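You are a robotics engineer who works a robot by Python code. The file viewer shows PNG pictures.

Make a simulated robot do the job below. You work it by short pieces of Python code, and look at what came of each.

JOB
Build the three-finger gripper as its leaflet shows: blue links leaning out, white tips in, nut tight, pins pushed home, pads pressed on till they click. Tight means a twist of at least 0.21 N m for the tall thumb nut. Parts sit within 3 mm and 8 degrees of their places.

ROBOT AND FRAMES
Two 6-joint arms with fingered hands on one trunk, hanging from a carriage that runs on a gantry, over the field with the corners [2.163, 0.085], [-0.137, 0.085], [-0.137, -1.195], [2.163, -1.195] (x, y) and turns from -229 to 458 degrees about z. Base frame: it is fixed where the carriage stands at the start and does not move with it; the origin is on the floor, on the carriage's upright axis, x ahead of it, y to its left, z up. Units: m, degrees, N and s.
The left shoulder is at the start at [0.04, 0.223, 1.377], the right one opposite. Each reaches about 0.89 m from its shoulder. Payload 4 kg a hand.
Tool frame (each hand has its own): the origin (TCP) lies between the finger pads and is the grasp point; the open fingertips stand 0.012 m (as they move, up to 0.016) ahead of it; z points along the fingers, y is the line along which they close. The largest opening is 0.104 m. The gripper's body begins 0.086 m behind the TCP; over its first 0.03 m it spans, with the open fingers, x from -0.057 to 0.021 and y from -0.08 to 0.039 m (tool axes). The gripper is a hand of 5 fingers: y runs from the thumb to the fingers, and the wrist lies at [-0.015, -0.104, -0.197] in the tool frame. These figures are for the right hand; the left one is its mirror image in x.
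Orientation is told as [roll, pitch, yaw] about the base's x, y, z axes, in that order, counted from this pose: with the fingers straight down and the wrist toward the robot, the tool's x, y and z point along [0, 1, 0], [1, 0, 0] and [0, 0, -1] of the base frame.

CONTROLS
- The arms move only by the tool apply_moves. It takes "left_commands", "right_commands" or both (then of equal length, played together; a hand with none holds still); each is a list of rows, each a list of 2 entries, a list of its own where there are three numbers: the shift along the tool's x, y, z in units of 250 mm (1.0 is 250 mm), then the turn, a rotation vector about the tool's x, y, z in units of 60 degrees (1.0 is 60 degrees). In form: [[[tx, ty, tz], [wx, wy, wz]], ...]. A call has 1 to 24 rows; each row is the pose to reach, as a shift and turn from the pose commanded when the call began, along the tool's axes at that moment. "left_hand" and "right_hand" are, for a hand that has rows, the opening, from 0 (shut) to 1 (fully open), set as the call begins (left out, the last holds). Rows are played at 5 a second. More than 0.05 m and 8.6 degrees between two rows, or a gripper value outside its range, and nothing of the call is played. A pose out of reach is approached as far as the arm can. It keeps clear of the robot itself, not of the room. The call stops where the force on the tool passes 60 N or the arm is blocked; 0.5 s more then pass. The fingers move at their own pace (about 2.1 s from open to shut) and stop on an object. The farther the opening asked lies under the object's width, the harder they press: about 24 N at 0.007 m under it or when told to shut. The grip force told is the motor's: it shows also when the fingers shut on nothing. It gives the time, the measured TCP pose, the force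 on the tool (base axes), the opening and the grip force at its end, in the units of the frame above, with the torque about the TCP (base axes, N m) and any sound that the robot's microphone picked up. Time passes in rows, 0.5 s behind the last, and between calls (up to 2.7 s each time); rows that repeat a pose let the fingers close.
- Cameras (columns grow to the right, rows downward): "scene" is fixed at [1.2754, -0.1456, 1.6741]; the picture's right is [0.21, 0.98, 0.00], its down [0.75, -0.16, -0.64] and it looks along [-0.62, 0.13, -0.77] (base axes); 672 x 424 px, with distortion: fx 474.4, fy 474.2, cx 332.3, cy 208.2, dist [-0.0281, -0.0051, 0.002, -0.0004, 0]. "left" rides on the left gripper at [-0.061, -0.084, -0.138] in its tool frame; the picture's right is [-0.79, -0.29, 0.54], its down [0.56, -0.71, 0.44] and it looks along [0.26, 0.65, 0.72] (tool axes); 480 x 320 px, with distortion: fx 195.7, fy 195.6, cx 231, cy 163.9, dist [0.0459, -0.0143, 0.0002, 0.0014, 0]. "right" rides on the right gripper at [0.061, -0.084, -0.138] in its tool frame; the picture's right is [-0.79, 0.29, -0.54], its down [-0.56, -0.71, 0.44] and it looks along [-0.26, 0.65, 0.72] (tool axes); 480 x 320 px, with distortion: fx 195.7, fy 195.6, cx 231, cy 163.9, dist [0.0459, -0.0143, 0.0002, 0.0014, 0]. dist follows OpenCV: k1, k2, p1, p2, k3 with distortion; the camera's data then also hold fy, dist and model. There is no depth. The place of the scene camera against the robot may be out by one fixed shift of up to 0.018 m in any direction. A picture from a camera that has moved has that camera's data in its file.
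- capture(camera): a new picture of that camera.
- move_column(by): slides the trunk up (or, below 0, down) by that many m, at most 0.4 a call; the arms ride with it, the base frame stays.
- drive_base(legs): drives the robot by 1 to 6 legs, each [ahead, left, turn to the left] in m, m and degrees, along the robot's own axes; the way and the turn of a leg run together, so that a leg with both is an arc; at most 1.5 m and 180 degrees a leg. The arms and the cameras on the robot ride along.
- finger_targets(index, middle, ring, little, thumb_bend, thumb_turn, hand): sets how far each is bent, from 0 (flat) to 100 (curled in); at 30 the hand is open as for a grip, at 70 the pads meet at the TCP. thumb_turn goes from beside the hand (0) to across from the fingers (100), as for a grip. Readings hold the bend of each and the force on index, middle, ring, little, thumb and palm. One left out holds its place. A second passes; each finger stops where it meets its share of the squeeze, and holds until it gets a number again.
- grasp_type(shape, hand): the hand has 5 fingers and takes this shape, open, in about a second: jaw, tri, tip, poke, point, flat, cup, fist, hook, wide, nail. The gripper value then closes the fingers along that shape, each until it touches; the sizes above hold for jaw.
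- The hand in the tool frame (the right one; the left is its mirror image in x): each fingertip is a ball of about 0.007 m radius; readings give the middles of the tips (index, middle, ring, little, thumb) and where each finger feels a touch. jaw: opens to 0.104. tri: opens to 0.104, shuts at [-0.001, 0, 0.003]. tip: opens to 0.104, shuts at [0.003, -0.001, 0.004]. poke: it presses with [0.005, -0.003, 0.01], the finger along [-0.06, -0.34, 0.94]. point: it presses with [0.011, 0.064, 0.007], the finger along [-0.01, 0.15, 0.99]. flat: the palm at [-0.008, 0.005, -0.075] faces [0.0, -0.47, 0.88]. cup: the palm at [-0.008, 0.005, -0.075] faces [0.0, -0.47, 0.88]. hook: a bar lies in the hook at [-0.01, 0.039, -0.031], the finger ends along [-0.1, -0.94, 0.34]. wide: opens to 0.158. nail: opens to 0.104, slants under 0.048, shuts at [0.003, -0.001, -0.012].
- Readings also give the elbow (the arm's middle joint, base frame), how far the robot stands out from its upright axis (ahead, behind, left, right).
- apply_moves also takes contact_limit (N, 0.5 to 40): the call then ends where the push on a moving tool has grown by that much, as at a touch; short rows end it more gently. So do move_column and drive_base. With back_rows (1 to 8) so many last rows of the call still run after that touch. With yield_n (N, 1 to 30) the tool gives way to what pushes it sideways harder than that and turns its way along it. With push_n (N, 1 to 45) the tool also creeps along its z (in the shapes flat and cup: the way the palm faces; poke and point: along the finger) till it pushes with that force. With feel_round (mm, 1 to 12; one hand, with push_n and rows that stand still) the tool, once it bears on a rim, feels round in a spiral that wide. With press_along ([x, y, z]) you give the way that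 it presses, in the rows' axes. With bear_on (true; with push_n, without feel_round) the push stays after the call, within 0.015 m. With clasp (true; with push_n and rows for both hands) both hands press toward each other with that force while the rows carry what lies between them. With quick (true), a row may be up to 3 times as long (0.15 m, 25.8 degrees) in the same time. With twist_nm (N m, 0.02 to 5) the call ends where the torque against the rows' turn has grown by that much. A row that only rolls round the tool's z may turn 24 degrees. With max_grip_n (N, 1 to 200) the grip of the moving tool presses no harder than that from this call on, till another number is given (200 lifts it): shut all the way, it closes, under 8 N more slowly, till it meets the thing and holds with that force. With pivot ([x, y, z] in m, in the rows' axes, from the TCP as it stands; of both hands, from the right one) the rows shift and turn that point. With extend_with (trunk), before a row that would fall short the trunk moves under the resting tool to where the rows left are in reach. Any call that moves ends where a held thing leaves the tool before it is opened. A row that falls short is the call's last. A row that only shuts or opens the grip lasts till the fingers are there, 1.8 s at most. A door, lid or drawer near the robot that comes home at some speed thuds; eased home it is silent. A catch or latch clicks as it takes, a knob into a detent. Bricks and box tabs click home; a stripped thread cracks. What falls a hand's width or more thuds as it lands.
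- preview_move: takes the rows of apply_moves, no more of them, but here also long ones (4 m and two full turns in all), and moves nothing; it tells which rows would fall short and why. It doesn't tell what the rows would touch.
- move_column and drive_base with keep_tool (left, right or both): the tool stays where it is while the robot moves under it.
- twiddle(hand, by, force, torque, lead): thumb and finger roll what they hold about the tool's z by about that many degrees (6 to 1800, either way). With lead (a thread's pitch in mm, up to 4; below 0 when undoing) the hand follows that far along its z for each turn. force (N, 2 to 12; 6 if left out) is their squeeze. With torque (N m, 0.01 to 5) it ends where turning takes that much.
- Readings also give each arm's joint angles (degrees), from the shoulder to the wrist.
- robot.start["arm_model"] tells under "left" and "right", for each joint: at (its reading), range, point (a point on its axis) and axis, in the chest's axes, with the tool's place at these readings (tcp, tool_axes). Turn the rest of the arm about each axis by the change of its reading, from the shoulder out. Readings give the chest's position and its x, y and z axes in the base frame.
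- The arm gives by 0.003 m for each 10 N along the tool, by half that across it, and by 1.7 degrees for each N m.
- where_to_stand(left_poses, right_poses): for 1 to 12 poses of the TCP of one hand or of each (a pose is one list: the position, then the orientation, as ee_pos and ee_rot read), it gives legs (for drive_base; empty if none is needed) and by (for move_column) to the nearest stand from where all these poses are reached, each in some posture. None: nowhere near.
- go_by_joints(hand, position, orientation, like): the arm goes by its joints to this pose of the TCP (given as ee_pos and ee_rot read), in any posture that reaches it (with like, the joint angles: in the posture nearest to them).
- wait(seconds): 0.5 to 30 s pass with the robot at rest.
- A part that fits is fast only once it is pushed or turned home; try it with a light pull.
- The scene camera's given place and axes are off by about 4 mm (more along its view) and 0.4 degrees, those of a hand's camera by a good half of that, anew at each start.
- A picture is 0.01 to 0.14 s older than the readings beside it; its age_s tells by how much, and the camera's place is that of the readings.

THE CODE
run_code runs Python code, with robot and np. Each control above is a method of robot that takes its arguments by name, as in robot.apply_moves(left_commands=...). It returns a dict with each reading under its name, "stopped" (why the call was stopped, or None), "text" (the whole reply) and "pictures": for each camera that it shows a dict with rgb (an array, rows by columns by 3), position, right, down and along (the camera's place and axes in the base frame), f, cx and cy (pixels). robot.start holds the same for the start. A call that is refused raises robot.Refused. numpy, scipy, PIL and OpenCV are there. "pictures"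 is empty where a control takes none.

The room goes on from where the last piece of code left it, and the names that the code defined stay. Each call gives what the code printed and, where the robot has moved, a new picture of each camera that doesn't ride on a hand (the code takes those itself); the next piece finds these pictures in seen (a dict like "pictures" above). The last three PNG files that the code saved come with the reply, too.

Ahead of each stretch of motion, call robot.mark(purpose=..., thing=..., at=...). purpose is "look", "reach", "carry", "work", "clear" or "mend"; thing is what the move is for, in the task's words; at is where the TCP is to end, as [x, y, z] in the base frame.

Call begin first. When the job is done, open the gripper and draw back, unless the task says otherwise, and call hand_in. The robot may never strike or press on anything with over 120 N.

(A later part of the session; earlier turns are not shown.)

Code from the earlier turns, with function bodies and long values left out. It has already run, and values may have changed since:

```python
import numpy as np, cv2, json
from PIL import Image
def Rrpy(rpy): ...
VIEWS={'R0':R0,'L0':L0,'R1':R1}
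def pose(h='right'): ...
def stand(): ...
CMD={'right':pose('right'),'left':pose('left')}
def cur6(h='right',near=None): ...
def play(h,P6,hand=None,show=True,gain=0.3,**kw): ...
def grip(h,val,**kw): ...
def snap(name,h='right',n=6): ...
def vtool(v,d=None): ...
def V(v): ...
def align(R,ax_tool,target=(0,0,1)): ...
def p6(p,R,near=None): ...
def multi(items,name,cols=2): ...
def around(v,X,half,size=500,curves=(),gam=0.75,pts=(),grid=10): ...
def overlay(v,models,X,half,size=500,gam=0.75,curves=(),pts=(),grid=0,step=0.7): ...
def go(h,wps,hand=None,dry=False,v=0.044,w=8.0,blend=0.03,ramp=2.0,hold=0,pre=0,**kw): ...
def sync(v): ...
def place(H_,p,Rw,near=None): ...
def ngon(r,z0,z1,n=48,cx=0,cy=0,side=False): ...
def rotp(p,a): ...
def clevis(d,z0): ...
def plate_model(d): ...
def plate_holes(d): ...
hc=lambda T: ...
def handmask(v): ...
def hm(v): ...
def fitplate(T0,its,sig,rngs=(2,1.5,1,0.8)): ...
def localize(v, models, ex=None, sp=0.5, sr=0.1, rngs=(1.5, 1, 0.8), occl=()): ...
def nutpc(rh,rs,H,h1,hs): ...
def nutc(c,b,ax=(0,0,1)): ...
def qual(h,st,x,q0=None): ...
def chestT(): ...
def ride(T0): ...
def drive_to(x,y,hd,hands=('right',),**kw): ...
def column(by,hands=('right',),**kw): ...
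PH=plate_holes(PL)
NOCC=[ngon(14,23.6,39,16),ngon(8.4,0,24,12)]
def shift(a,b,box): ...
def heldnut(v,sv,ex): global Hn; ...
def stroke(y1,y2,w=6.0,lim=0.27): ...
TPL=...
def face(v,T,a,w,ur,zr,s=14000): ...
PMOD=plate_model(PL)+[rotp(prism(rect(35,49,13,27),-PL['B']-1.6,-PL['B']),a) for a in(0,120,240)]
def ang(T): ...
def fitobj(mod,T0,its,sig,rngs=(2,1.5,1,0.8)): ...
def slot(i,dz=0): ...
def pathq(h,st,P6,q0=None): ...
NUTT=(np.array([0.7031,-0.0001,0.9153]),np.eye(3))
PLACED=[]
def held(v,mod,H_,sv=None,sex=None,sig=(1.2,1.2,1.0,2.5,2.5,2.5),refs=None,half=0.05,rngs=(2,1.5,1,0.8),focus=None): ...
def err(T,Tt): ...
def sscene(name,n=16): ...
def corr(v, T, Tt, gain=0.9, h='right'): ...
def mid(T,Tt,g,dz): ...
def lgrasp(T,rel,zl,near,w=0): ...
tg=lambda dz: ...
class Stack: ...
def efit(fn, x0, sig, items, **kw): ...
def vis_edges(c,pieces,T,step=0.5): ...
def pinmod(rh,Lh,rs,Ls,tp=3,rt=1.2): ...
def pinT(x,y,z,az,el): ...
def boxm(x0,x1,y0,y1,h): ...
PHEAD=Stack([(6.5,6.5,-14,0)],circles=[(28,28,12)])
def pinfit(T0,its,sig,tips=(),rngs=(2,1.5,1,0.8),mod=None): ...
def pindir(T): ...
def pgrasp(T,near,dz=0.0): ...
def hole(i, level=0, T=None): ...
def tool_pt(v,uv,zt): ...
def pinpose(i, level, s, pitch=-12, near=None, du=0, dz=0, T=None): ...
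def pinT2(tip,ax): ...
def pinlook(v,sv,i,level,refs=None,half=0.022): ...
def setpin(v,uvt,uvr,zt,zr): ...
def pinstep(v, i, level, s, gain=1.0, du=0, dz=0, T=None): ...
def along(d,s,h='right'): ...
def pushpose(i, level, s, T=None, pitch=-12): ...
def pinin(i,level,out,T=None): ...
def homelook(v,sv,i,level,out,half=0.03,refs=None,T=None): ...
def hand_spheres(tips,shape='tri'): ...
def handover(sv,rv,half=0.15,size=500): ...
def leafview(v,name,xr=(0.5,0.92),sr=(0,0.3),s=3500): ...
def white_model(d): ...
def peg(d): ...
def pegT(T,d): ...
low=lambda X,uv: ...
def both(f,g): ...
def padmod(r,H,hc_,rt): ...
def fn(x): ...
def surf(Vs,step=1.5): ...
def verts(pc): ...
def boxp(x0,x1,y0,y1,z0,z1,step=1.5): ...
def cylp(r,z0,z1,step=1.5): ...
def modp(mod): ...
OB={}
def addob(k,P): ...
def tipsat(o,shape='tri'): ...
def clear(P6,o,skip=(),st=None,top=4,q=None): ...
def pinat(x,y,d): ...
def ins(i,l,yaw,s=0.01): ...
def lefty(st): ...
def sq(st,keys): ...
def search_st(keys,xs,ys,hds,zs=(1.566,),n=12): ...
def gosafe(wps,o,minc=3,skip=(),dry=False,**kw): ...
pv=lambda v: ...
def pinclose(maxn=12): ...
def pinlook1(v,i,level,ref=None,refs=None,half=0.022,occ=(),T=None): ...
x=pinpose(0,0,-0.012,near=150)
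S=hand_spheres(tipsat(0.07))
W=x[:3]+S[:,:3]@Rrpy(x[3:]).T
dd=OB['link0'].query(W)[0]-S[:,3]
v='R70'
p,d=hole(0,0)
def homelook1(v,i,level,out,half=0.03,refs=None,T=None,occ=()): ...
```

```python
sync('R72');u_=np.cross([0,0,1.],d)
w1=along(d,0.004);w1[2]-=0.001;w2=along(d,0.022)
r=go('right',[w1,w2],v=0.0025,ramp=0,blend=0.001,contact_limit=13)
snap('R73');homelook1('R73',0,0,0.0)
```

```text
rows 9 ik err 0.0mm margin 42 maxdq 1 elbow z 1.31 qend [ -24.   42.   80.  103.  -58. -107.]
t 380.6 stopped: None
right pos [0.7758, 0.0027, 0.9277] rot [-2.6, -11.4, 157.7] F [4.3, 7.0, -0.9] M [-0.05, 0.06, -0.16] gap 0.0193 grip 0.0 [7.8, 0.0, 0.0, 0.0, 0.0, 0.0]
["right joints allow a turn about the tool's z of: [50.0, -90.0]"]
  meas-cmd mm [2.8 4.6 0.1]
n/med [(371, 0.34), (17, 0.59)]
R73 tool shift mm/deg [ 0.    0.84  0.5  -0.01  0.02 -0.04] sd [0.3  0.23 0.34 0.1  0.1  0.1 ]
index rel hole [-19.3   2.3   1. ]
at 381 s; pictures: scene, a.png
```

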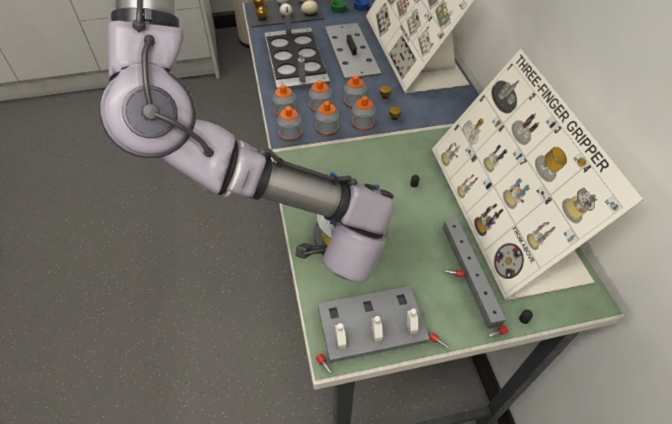

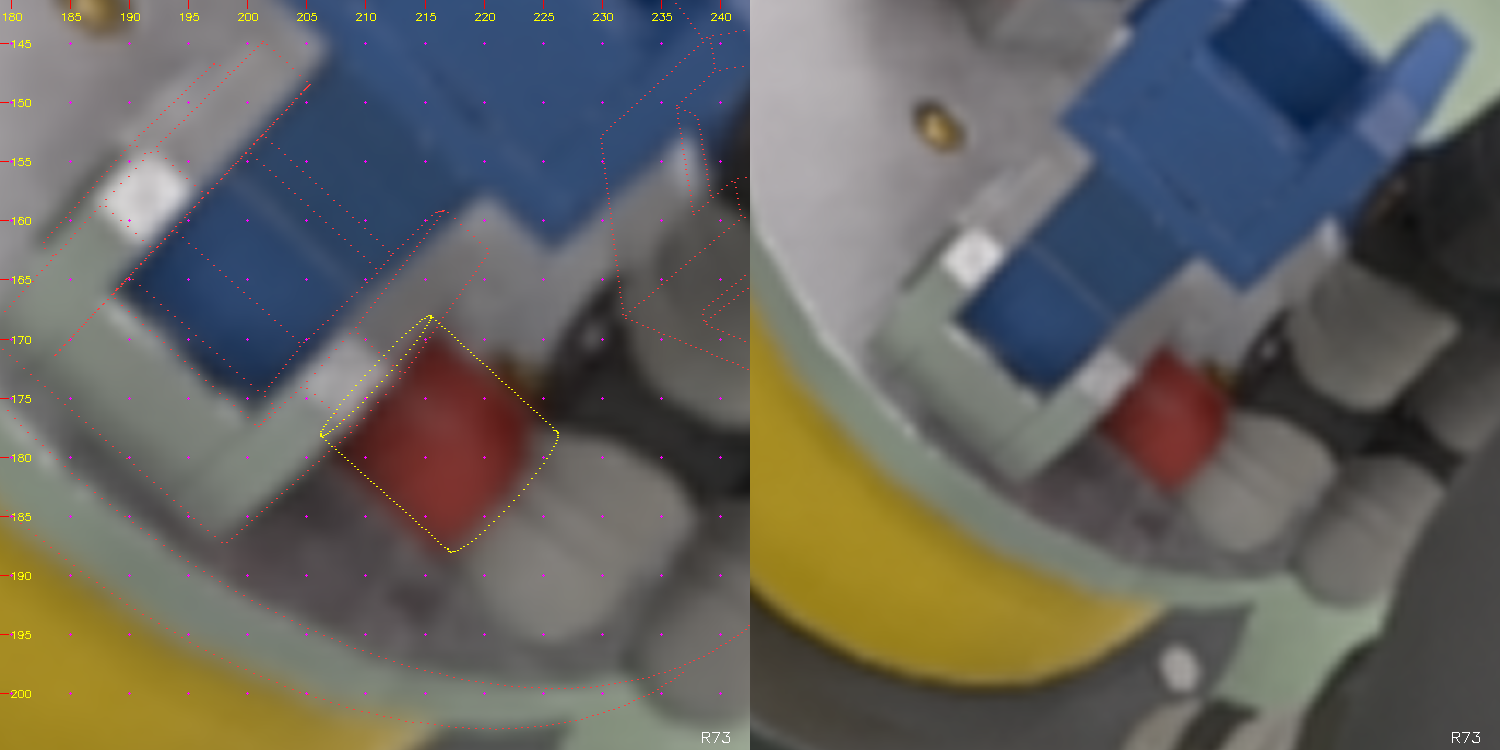

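```python
r=go('right',[along(d,0.005)],v=0.0017,ramp=0,contact_limit=8)
print(r['text'][-300:])
def pullpose(i,level,s=0.0098,T=None,pitch=-12,near=None):
    p,d=hole(i,level,T);yaw=np.degrees(np.arctan2(d[1],d[0]))-90;a=np.radians(-13);R=align(Rrpy([0,pitch,yaw]),np.array([np.cos(a),np.sin(a),0]),d)
    return p6(p-d*s-R@np.array([0.003,-0.0003,0.0036]),R,near if near is not None else cur6()[5])
x=pullpose(0,0);print(x,clear(x,0.2),clear(x,0.08))
```

```text
rows 3 ik err 0.0mm margin 42 maxdq 1 elbow z 1.32 qend [ -24.   42.   81.  103.  -58. -107.]
t 381.7 stopped: None
right pos [0.7747, 0.0019, 0.9286] rot [-2.6, -11.2, 157.3] F [7.9, 12.4, -1.8] M [-0.04, 0.01, -0.26] gap 0.0219 grip 0.0 [14.2, 0.0, 0.1, 0.1, 0.0, 0.0]
["right joints allow a turn about the tool's z of: [50.0, -100.0]"]
  meas-cmd mm [4.4 8.  1. ]
urn about the tool's z of: [50.0, -100.0]
trunk travel left (down, up): [-0.74, 0.06]
robot x, y, heading: [0.3711, -0.2421, 90.5]
stands out: [0.64, 0.108, 0.328, 0.598]
chest position: [0.3716, -0.2392, 1.5668]
chest axes: [[-0.0088, 1.0, 0.0017], [-1.0, -0.0088, -0.0011], [-0.0011, -0.0017, 1.0]]
[ 7.52619738e-01 -2.51073854e-03  9.30746539e-01  2.73750259e+00
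 -1.16880424e+01  1.34126536e+02] [('base', np.float64(1.9), 'thumb', 0), ('link0', np.float64(2.4), 'thumb', 0), ('nut', np.float64(6.6), 'index', 0), ('link1', np.float64(11.1), 'middle', 0)] [('link0', np.float64(1.7), 'thumb', 0), ('base', np.float64(2.6), 'thumb', 0), ('nut', np.float64(9.6), 'index', 0), ('link1', np.float64(15.9), 'middle', 0)]
at 382 s; pictures: scene
```

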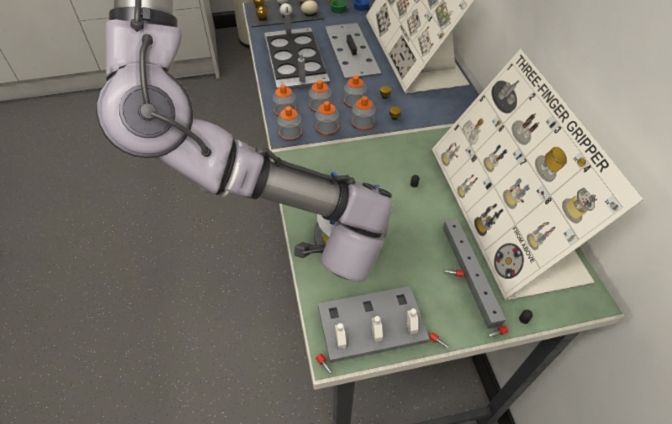

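```python
robot.mark(purpose='work',thing='lower pin of slot 0: light pull',at=x[:3].round(3).tolist())
r=go('right',[along(d,-0.014)],v=0.008,ramp=0)
x=pullpose(0,0);x2=pullpose(0,0,0.028)
r=gosafe([x2,pullpose(0,0,0.0115)],0.2,minc=1,v=0.012,w=8,blend=0.004)
snap('R74');homelook1('R74',0,0,0.0);print(vtool('R74')[0]-x[:3])
```

```text
rows 2 ik err 0.0mm margin 43 maxdq 2 elbow z 1.32 qend [ -22.   42.   79.  103.  -59. -107.]
t 382.6 stopped: None
right pos [0.7774, 0.0073, 0.9288] rot [-2.1, -11.5, 157.7] F [-1.0, 0.0, -0.5] M [0.0, 0.02, 0.0] gap 0.0236 grip 0.1 [0.1, 0.0, 0.0, 0.0, 0.0, 0.0]
["right joints allow a turn about the tool's z of: [50.0, -90.0]"]
  meas-cmd mm [-0.4  1.6  1.2]
clear [('base', 2.2, 'thumb', 5), ('link0', 3.9, 'thumb', 5), ('nut', 7.9, 'index', 5), ('link1', 11.6, 'middle', 5)]
rows 6 ik err 0.0mm margin 34 maxdq 6 elbow z 1.32 qend [-32.  41.  90. 104. -38. -88.]
t 384.3 stopped: None
right pos [0.7537, 0.0, 0.9309] rot [2.6, -11.5, 133.9] F [-0.3, 0.7, -0.1] M [0.02, 0.01, 0.0] gap 0.0227 grip 0.0 [0.0, 0.1, 0.0, 0.0, 0.0, 0.0]
["right joints allow a turn about the tool's z of: [30.0, -120.0]"]
  meas-cmd mm [0.2 1.1 0.2]
n/med [(463, 0.19), (16, 0.21)]
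R74 tool shift mm/deg [-0.27 -0.69 -0.18 -0.01 -0.   -0.  ] sd [0.16 0.19 0.29 0.1  0.09 0.09]
index rel hole [-11.8 -18.8   2.9]
[7.60967412e-04 1.54627746e-03 8.90708539e-05]
at 384 s; pictures: scene, a.png
```

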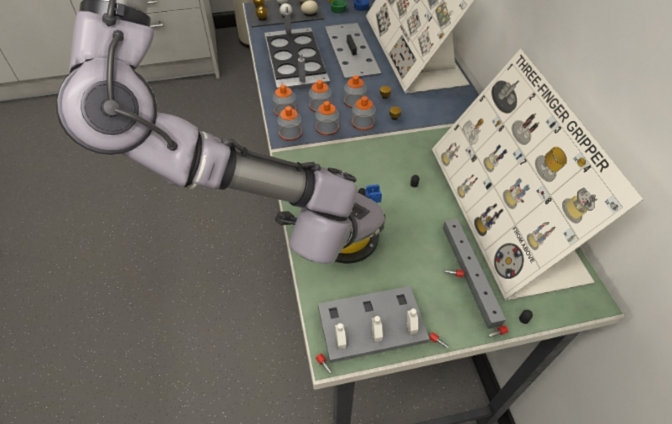

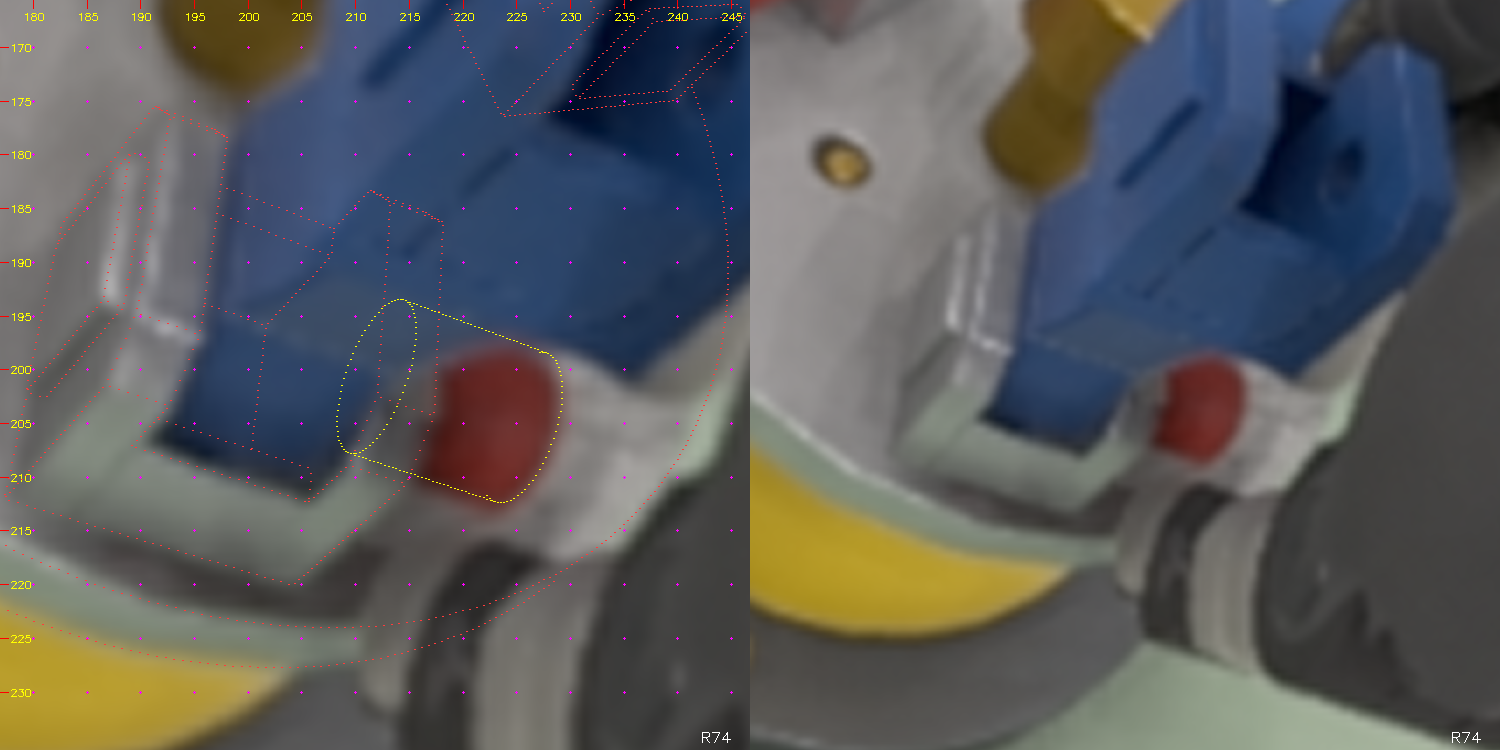

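```python
sync('R74')
r=play('right',[along(d,0.0012)]*7,hand=0,max_grip_n=6,gain=0)
print(np.array(r['right_fingertips'])[[0,1,4]]*1e3)
p0_=pose('right')[0].copy();F0_=np.array(r['right_force'])
r=play('right',[along(d,-0.001*k) for k in(1,2,3,3.5,3.5,3.5)],gain=0)
print('moved',(pose('right')[0]-p0_)@d*1e3,'pull',(np.array(r['right_force']))@d,F0_@d);print([l for l in r['text'].split('\n') if 'mean' in l])
snap('R75');homelook1('R75',0,0,0.0)
```

```text
t 386.1 stopped: None
right pos [0.7538, -0.0019, 0.9302] rot [2.6, -11.5, 133.9] F [-0.1, -0.6, 0.3] M [0.01, 0.0, 0.01] gap 0.0065 grip 2.9 [2.9, 0.0, 0.1, 0.0, 2.8, 0.0]
["right joints allow a turn about the tool's z of: [30.0, -120.0]"]
  meas-cmd mm [ 1.1  0.1 -0.6]
[[  6.3  11.6   4.1]
 [ -9.3   4.6   3.8]
 [ -1.2 -13.6   3.4]]
t 387.4 stopped: None
right pos [0.7549, 0.0002, 0.9301] rot [2.6, -11.5, 133.9] F [0.0, -0.4, -0.1] M [0.04, 0.03, -0.01] gap 0.0082 grip 3.1 [2.8, 0.0, 0.0, 0.1, 3.1, 0.0]
["right joints allow a turn about the tool's z of: [30.0, -120.0]"]
  meas-cmd mm [ 0.3 -0.8 -0.7]
moved -2.361822101600163 pull 0.33700645361676773 0.5593767913444369
['left_mean force: [0.3, -0.12, 0.02]', 'right_mean force: [-0.04, -0.02, -0.16]']
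n/med [(474, 0.28), (16, 0.17)]
R75 tool shift mm/deg [ 0.49 -0.2  -0.32 -0.   -0.   -0.03] sd [0.17 0.19 0.3  0.1  0.09 0.09]
index rel hole [-13.3 -12.3   2.1]
at 387 s; pictures: scene, a.png
```

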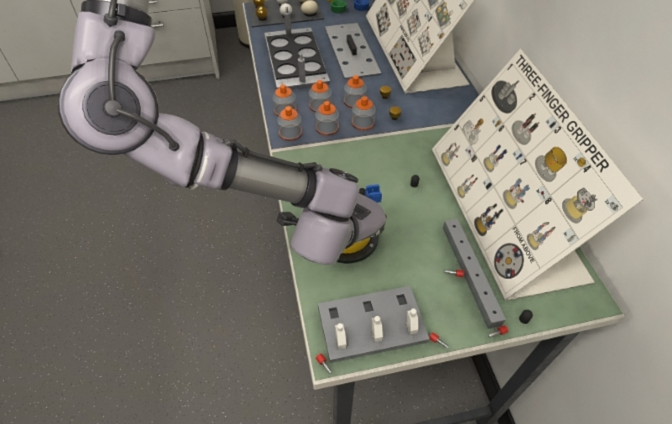

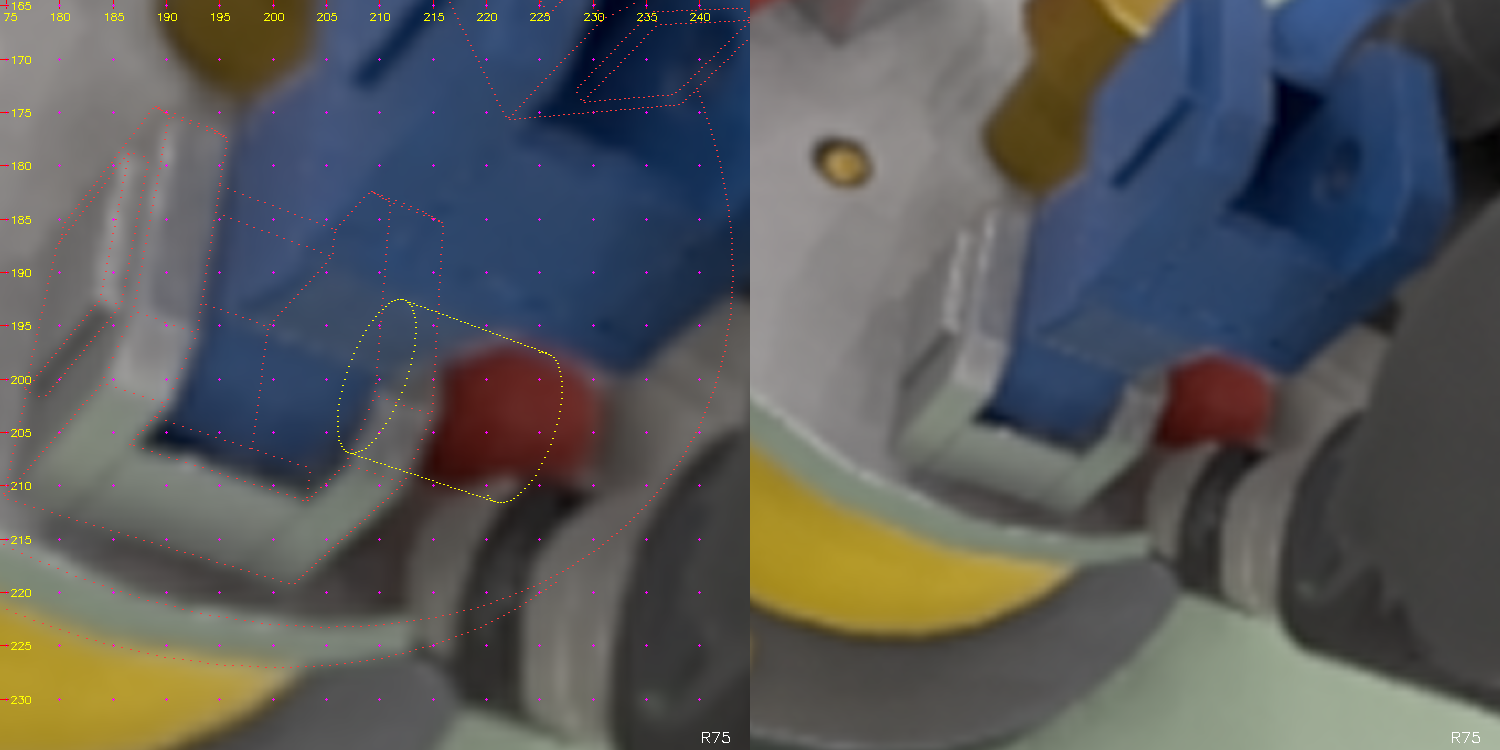

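```python
ims=[]
for v,i in(('R73',0),('R70',2),('R72',2),('R74',2),('R75',2),('R51',2)):
    Tp=pinin(i,0,0);ims.append(around(v,Tp[0],0.018,500,grid=0,gam=0.6))
multi(ims,'a.png',3)
ims=[]
for v,i in(('R73',0),('R70',2),('R72',2),('R74',2),('R75',2),('R51',2)):
    Tp=pinin(i,0,0);ims.append(overlay(v,[(PHEAD,Tp),(PMOD,TPL)],Tp[0],0.018,500,gam=0.6))
multi(ims,'b.png',3)
Image.fromarray(leafview('R60',None)).save('c.png')
```

```text
at 387 s; pictures: a.png, b.png, c.png
```

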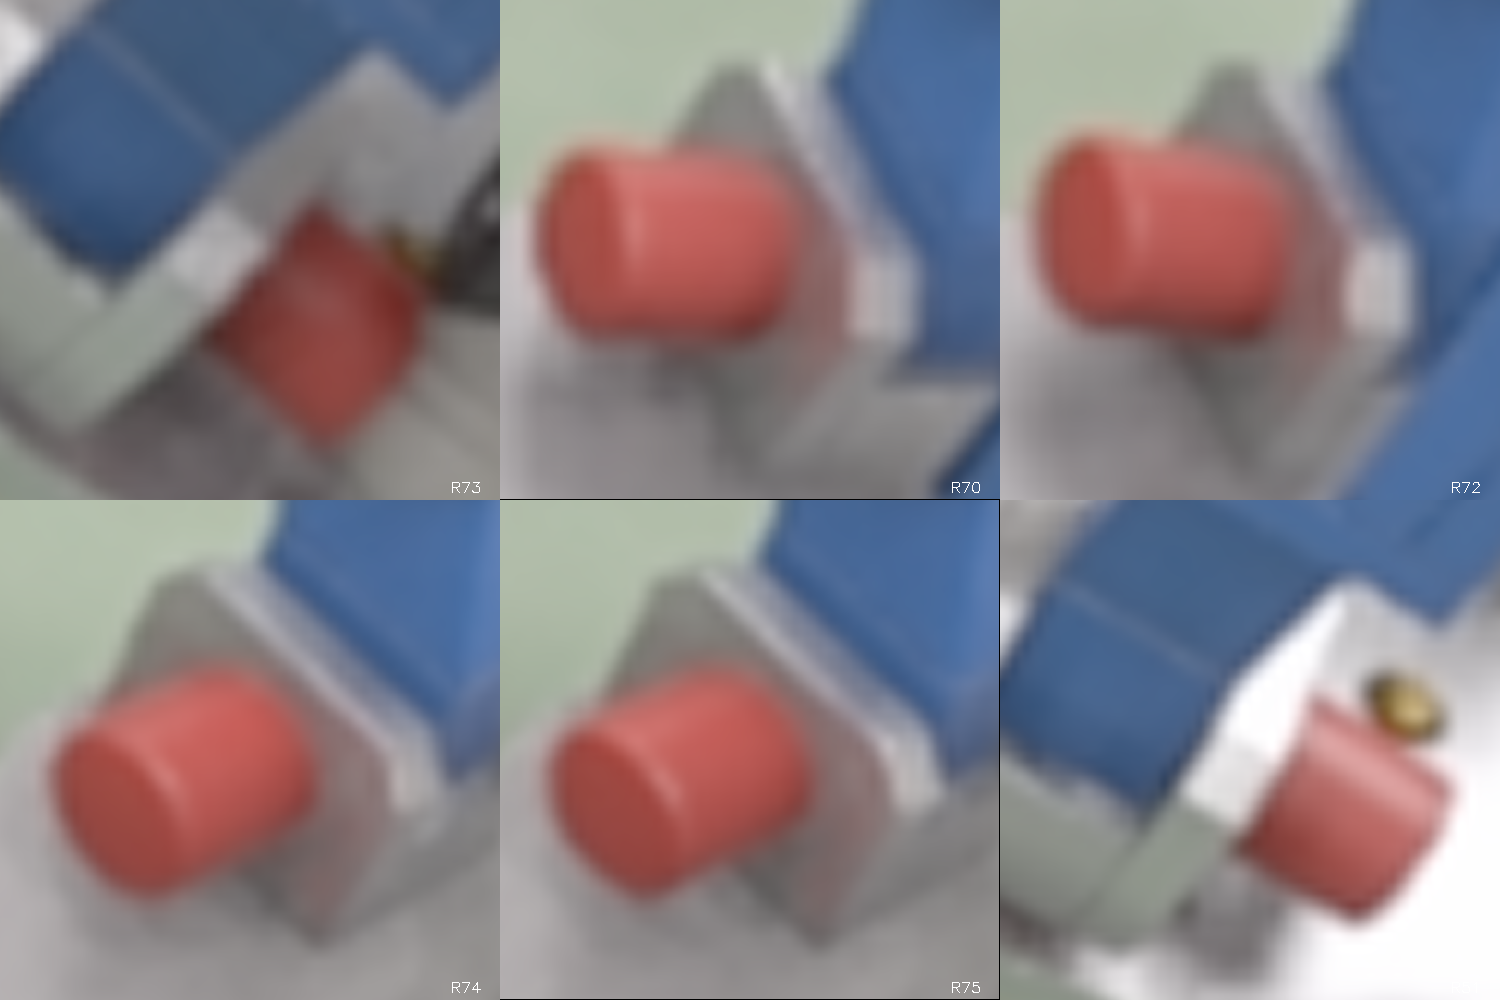

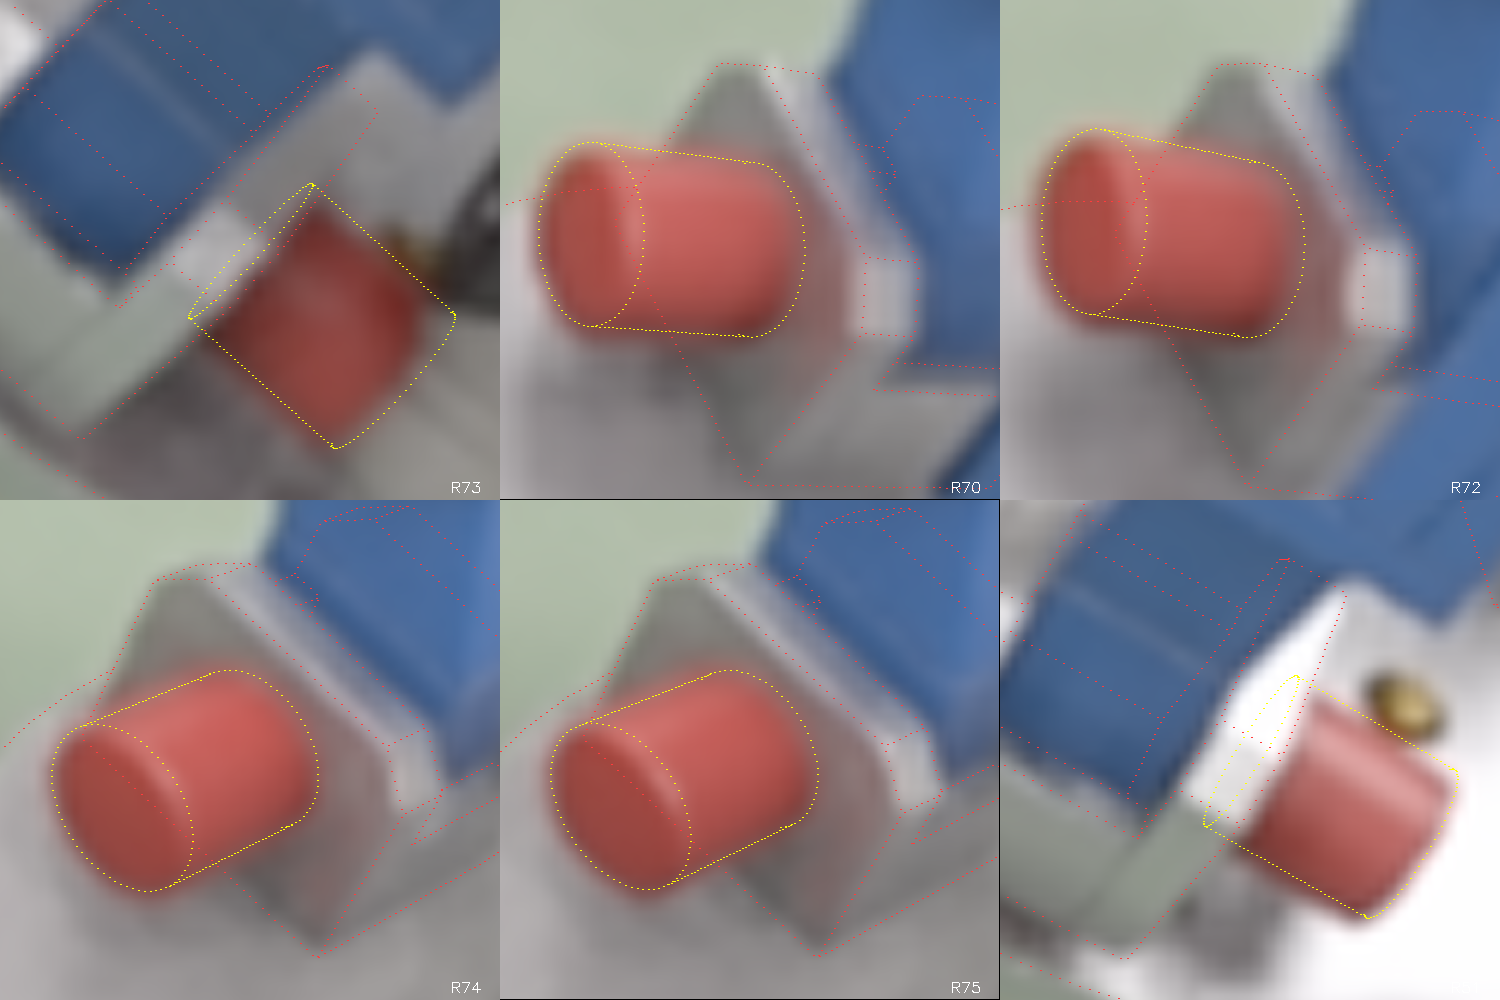

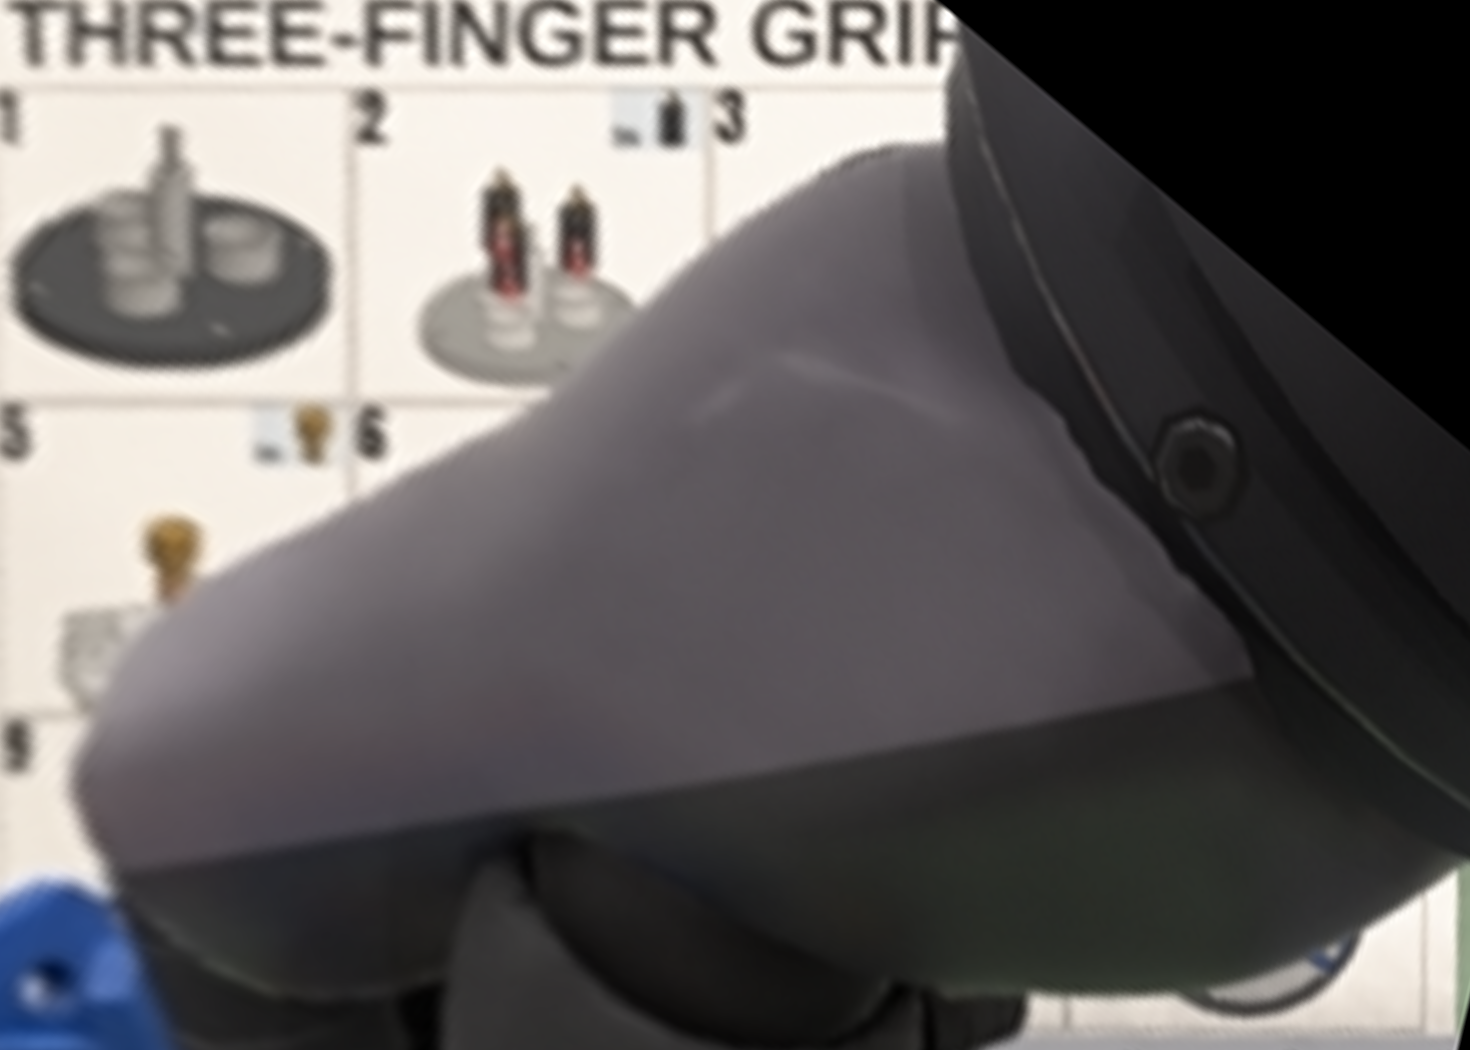

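```python
robot.mark(purpose='work',thing='lower pin of slot 0: press home again',at=pullpose(0,0)[:3].round(3).tolist())
sync('R75')
r=play('right',[cur6()]*2,hand=0,max_grip_n=20,gain=0)
print(np.array(r['right_fingertips'])[[0,1,4]]*1e3)
C0=CMD['right'][0].copy()
r=go('right',[along(d,0.008)],v=0.002,ramp=0,contact_limit=12)
print('F along',np.array(r['right_force'])@d,(pose('right')[0]-C0)@d*1e3);print(np.array(r['right_fingertips'])[[0,1,4]]*1e3)
snap('R76');homelook1('R76',0,0,0.0)
```

```text
t 388.3 stopped: None
right pos [0.755, 0.0001, 0.9302] rot [2.6, -11.5, 133.9] F [0.3, -0.4, 1.3] M [0.0, 0.02, 0.0] gap 0.0043 grip 9.2 [6.5, 0.1, 0.0, 0.0, 7.0, 0.1]
["right joints allow a turn about the tool's z of: [30.0, -120.0]"]
  meas-cmd mm [ 0.3 -0.8 -0.6]
[[  5.8  12.6   4.7]
 [-10.4   0.5   1.1]
 [ -1.  -11.9   3.5]]
rows 5 ik err 0.0mm margin 33 maxdq 1 elbow z 1.33 qend [-33.  41.  90. 104. -38. -88.]
t 389.8 stopped: None
right pos [0.753, -0.0027, 0.9311] rot [2.3, -11.5, 133.9] F [5.0, 3.4, 0.3] M [-0.03, -0.03, -0.04] gap 0.0033 grip 19.9 [10.8, 0.1, 0.0, 0.0, 13.6, 0.0]
["right joints allow a turn about the tool's z of: [30.0, -120.0]"]
  meas-cmd mm [2.6 3.1 0.3]
F along -5.557910401706791 3.9246615137749914
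[[  5.8  11.    3.5]
 [-10.6  -0.8  -0.5]
 [ -1.2 -10.    3.1]]
n/med [(454, 0.28), (18, 0.36)]
R76 tool shift mm/deg [ 0.52  0.01  0.2  -0.01  0.01  0.01] sd [0.16 0.2  0.3  0.1  0.09 0.09]
index rel hole [ -8.6 -10.8   2.7]
at 390 s; pictures: scene, a.png
```

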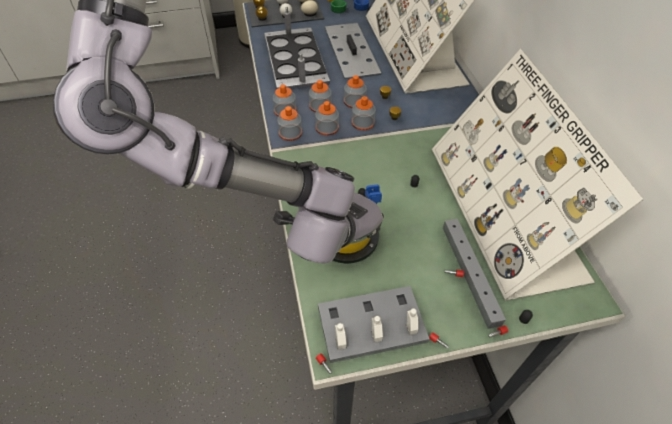

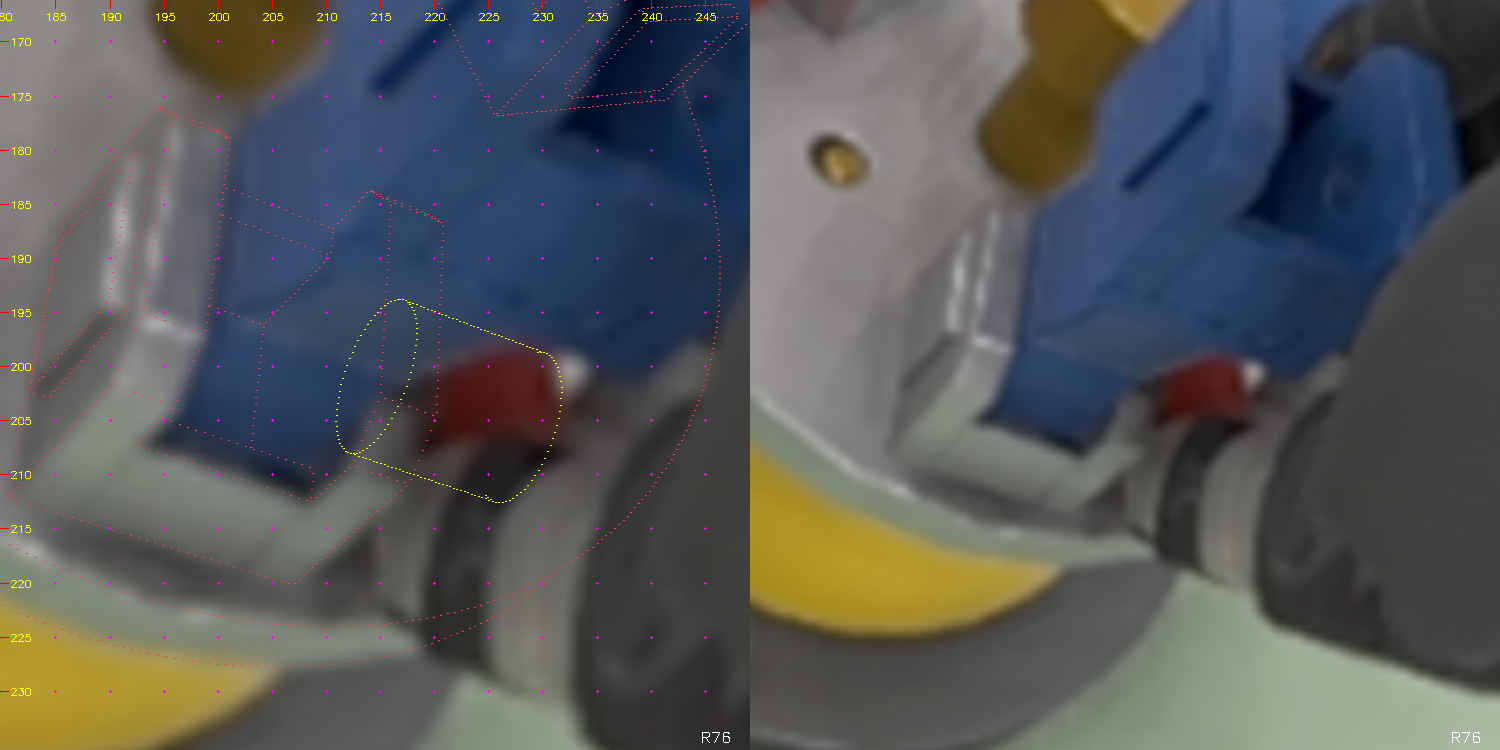

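```python
r=go('right',[along(d,0.012)],v=0.002,ramp=0,contact_limit=19)
print('F along',np.array(r['right_force'])@d,(pose('right')[0]-C0)@d*1e3);print(np.array(r['right_fingertips'])[[0,1,4]]*1e3);print(r['text'])
snap('R77');homelook1('R77',0,0,0.0)
```

```text
rows 7 ik err 0.0mm margin 31 maxdq 1 elbow z 1.33 qend [-35.  41.  92. 104. -36. -88.]
t 391.5 stopped: None
right pos [0.752, -0.0077, 0.9319] rot [1.5, -11.5, 133.8] F [15.2, 13.9, 0.5] M [0.03, -0.05, -0.06] gap 0.0016 grip 20.6 [13.4, 14.9, 0.0, 0.0, 19.2, 0.0]
["right joints allow a turn about the tool's z of: [30.0, -120.0]"]
  meas-cmd mm [8.1 8.3 1.1]
F along -19.898775122914046 8.675913293177441
[[ 7.2 12.1  5. ]
 [-9.8 -1.9 -0.4]
 [-1.6 -9.3  1.5]]
time: 391.5
left_ee_pos: [0.1007, 0.322, 1.3776]
left_ee_rot: [-0.1, -0.1, 90.5]
left_force: [0.7, 0.4, -0.1]
left_moment: [0.01, -0.03, -0.04]
left_finger_gap: 0.1037
left_finger_force: 0.0
left_shape: jaw
left_bend: [30.0, 30.0, 30.0, 30.0, 30.0, 98.0]
left_finger forces: [0.0, 0.0, 0.1, 0.0, 0.0, 0.0]
left_fingertips: [[-0.0106, 0.0575, 0.0023], [0.0105, 0.0589, 0.0041], [0.0308, 0.0596, -0.0002], [0.055, 0.0545, -0.0182], [-0.0001, -0.0593, 0.0027]]
left_joint angles: [39.4, -0.9, 0.0, 111.5, -1.0, -113.9, -0.4]
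left_elbow: [0.1499, 0.0402, 1.3187]
right_ee_pos: [0.752, -0.0077, 0.9319]
right_ee_rot: [1.5, -11.5, 133.8]
right_force: [15.2, 13.9, 0.5]
right_moment: [0.03, -0.05, -0.06]
right_finger_gap: 0.0016
right_finger_force: 20.6
right_shape: tri
right_bend: [65.0, 73.0, 100.0, 100.0, 67.0, 100.0]
right_finger forces: [13.4, 14.9, 0.0, 0.0, 19.2, 0.0]
right_fingertips: [[0.0072, 0.0121, 0.005], [-0.0098, -0.0019, -0.0004], [-0.0275, -0.005, -0.0647], [-0.0424, -0.007, -0.0711], [-0.0016, -0.0093, 0.0015]]
right_touch: [[0.0071, 0.0092, 0.004], [-0.0059, -0.0032, 0.0004], -, -, [-0.002, -0.0052, 0.0029]]
right_joint angles: [-34.2, 41.4, 0.0, 91.9, 103.3, -35.5, -87.7]
right_elbow: [0.8246, -0.318, 1.3355]
right joints allow a turn about the tool's z of: [30.0, -120.0]
trunk travel left (down, up): [-0.74, 0.06]
robot x, y, heading: [0.3712, -0.2421, 90.5]
stands out: [0.64, 0.155, 0.327, 0.555]
chest position: [0.3719, -0.2385, 1.5655]
chest axes: [[-0.0087, 1.0, 0.002], [-1.0, -0.0087, -0.0021], [-0.0021, -0.002, 1.0]]
n/med [(299, 0.42), (13, 0.4)]
R77 tool shift mm/deg [ 0.15 -0.09  0.01 -0.    0.01 -0.01] sd [0.23 0.26 0.36 0.1  0.1  0.1 ]
index rel hole [ -1.2 -11.3   2.3]
at 392 s; pictures: scene, a.png
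```

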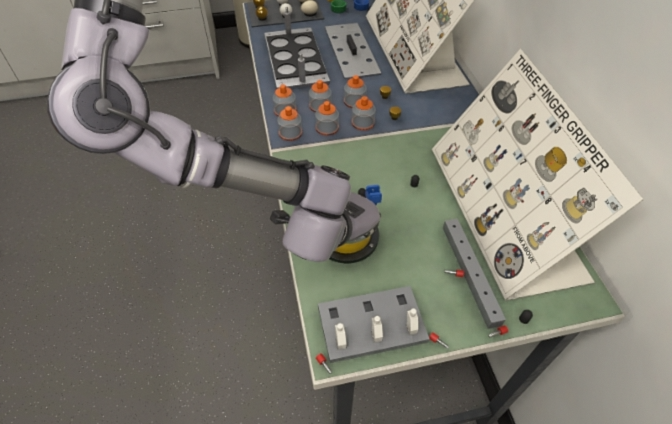

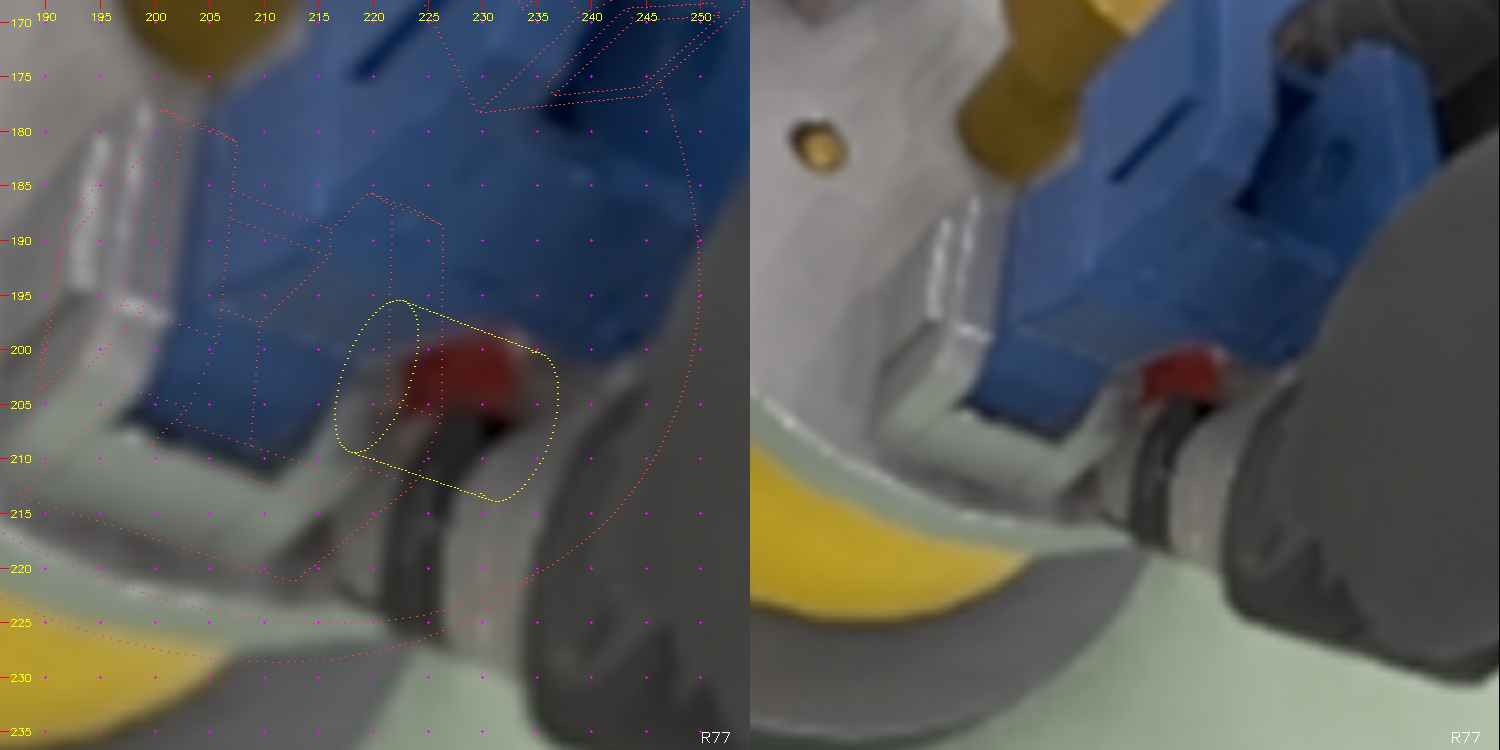

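```python
sscene('S77',n=6)
ims=[]
for v in('R76','R77'):
    ims.append(overlay(v,[(PMOD,TPL),(PH(V(v),TPL) if False else PMOD,TPL)],np.array([0.703,0,0.90]),0.095,750))
for v in('S53','S77'):
    ims.append(overlay(v,[(PMOD,TPL)],np.array([0.703,0,0.90]),0.095,750))
multi(ims,'a.png',2)
```

```text
at 392 s; pictures: a.png
```

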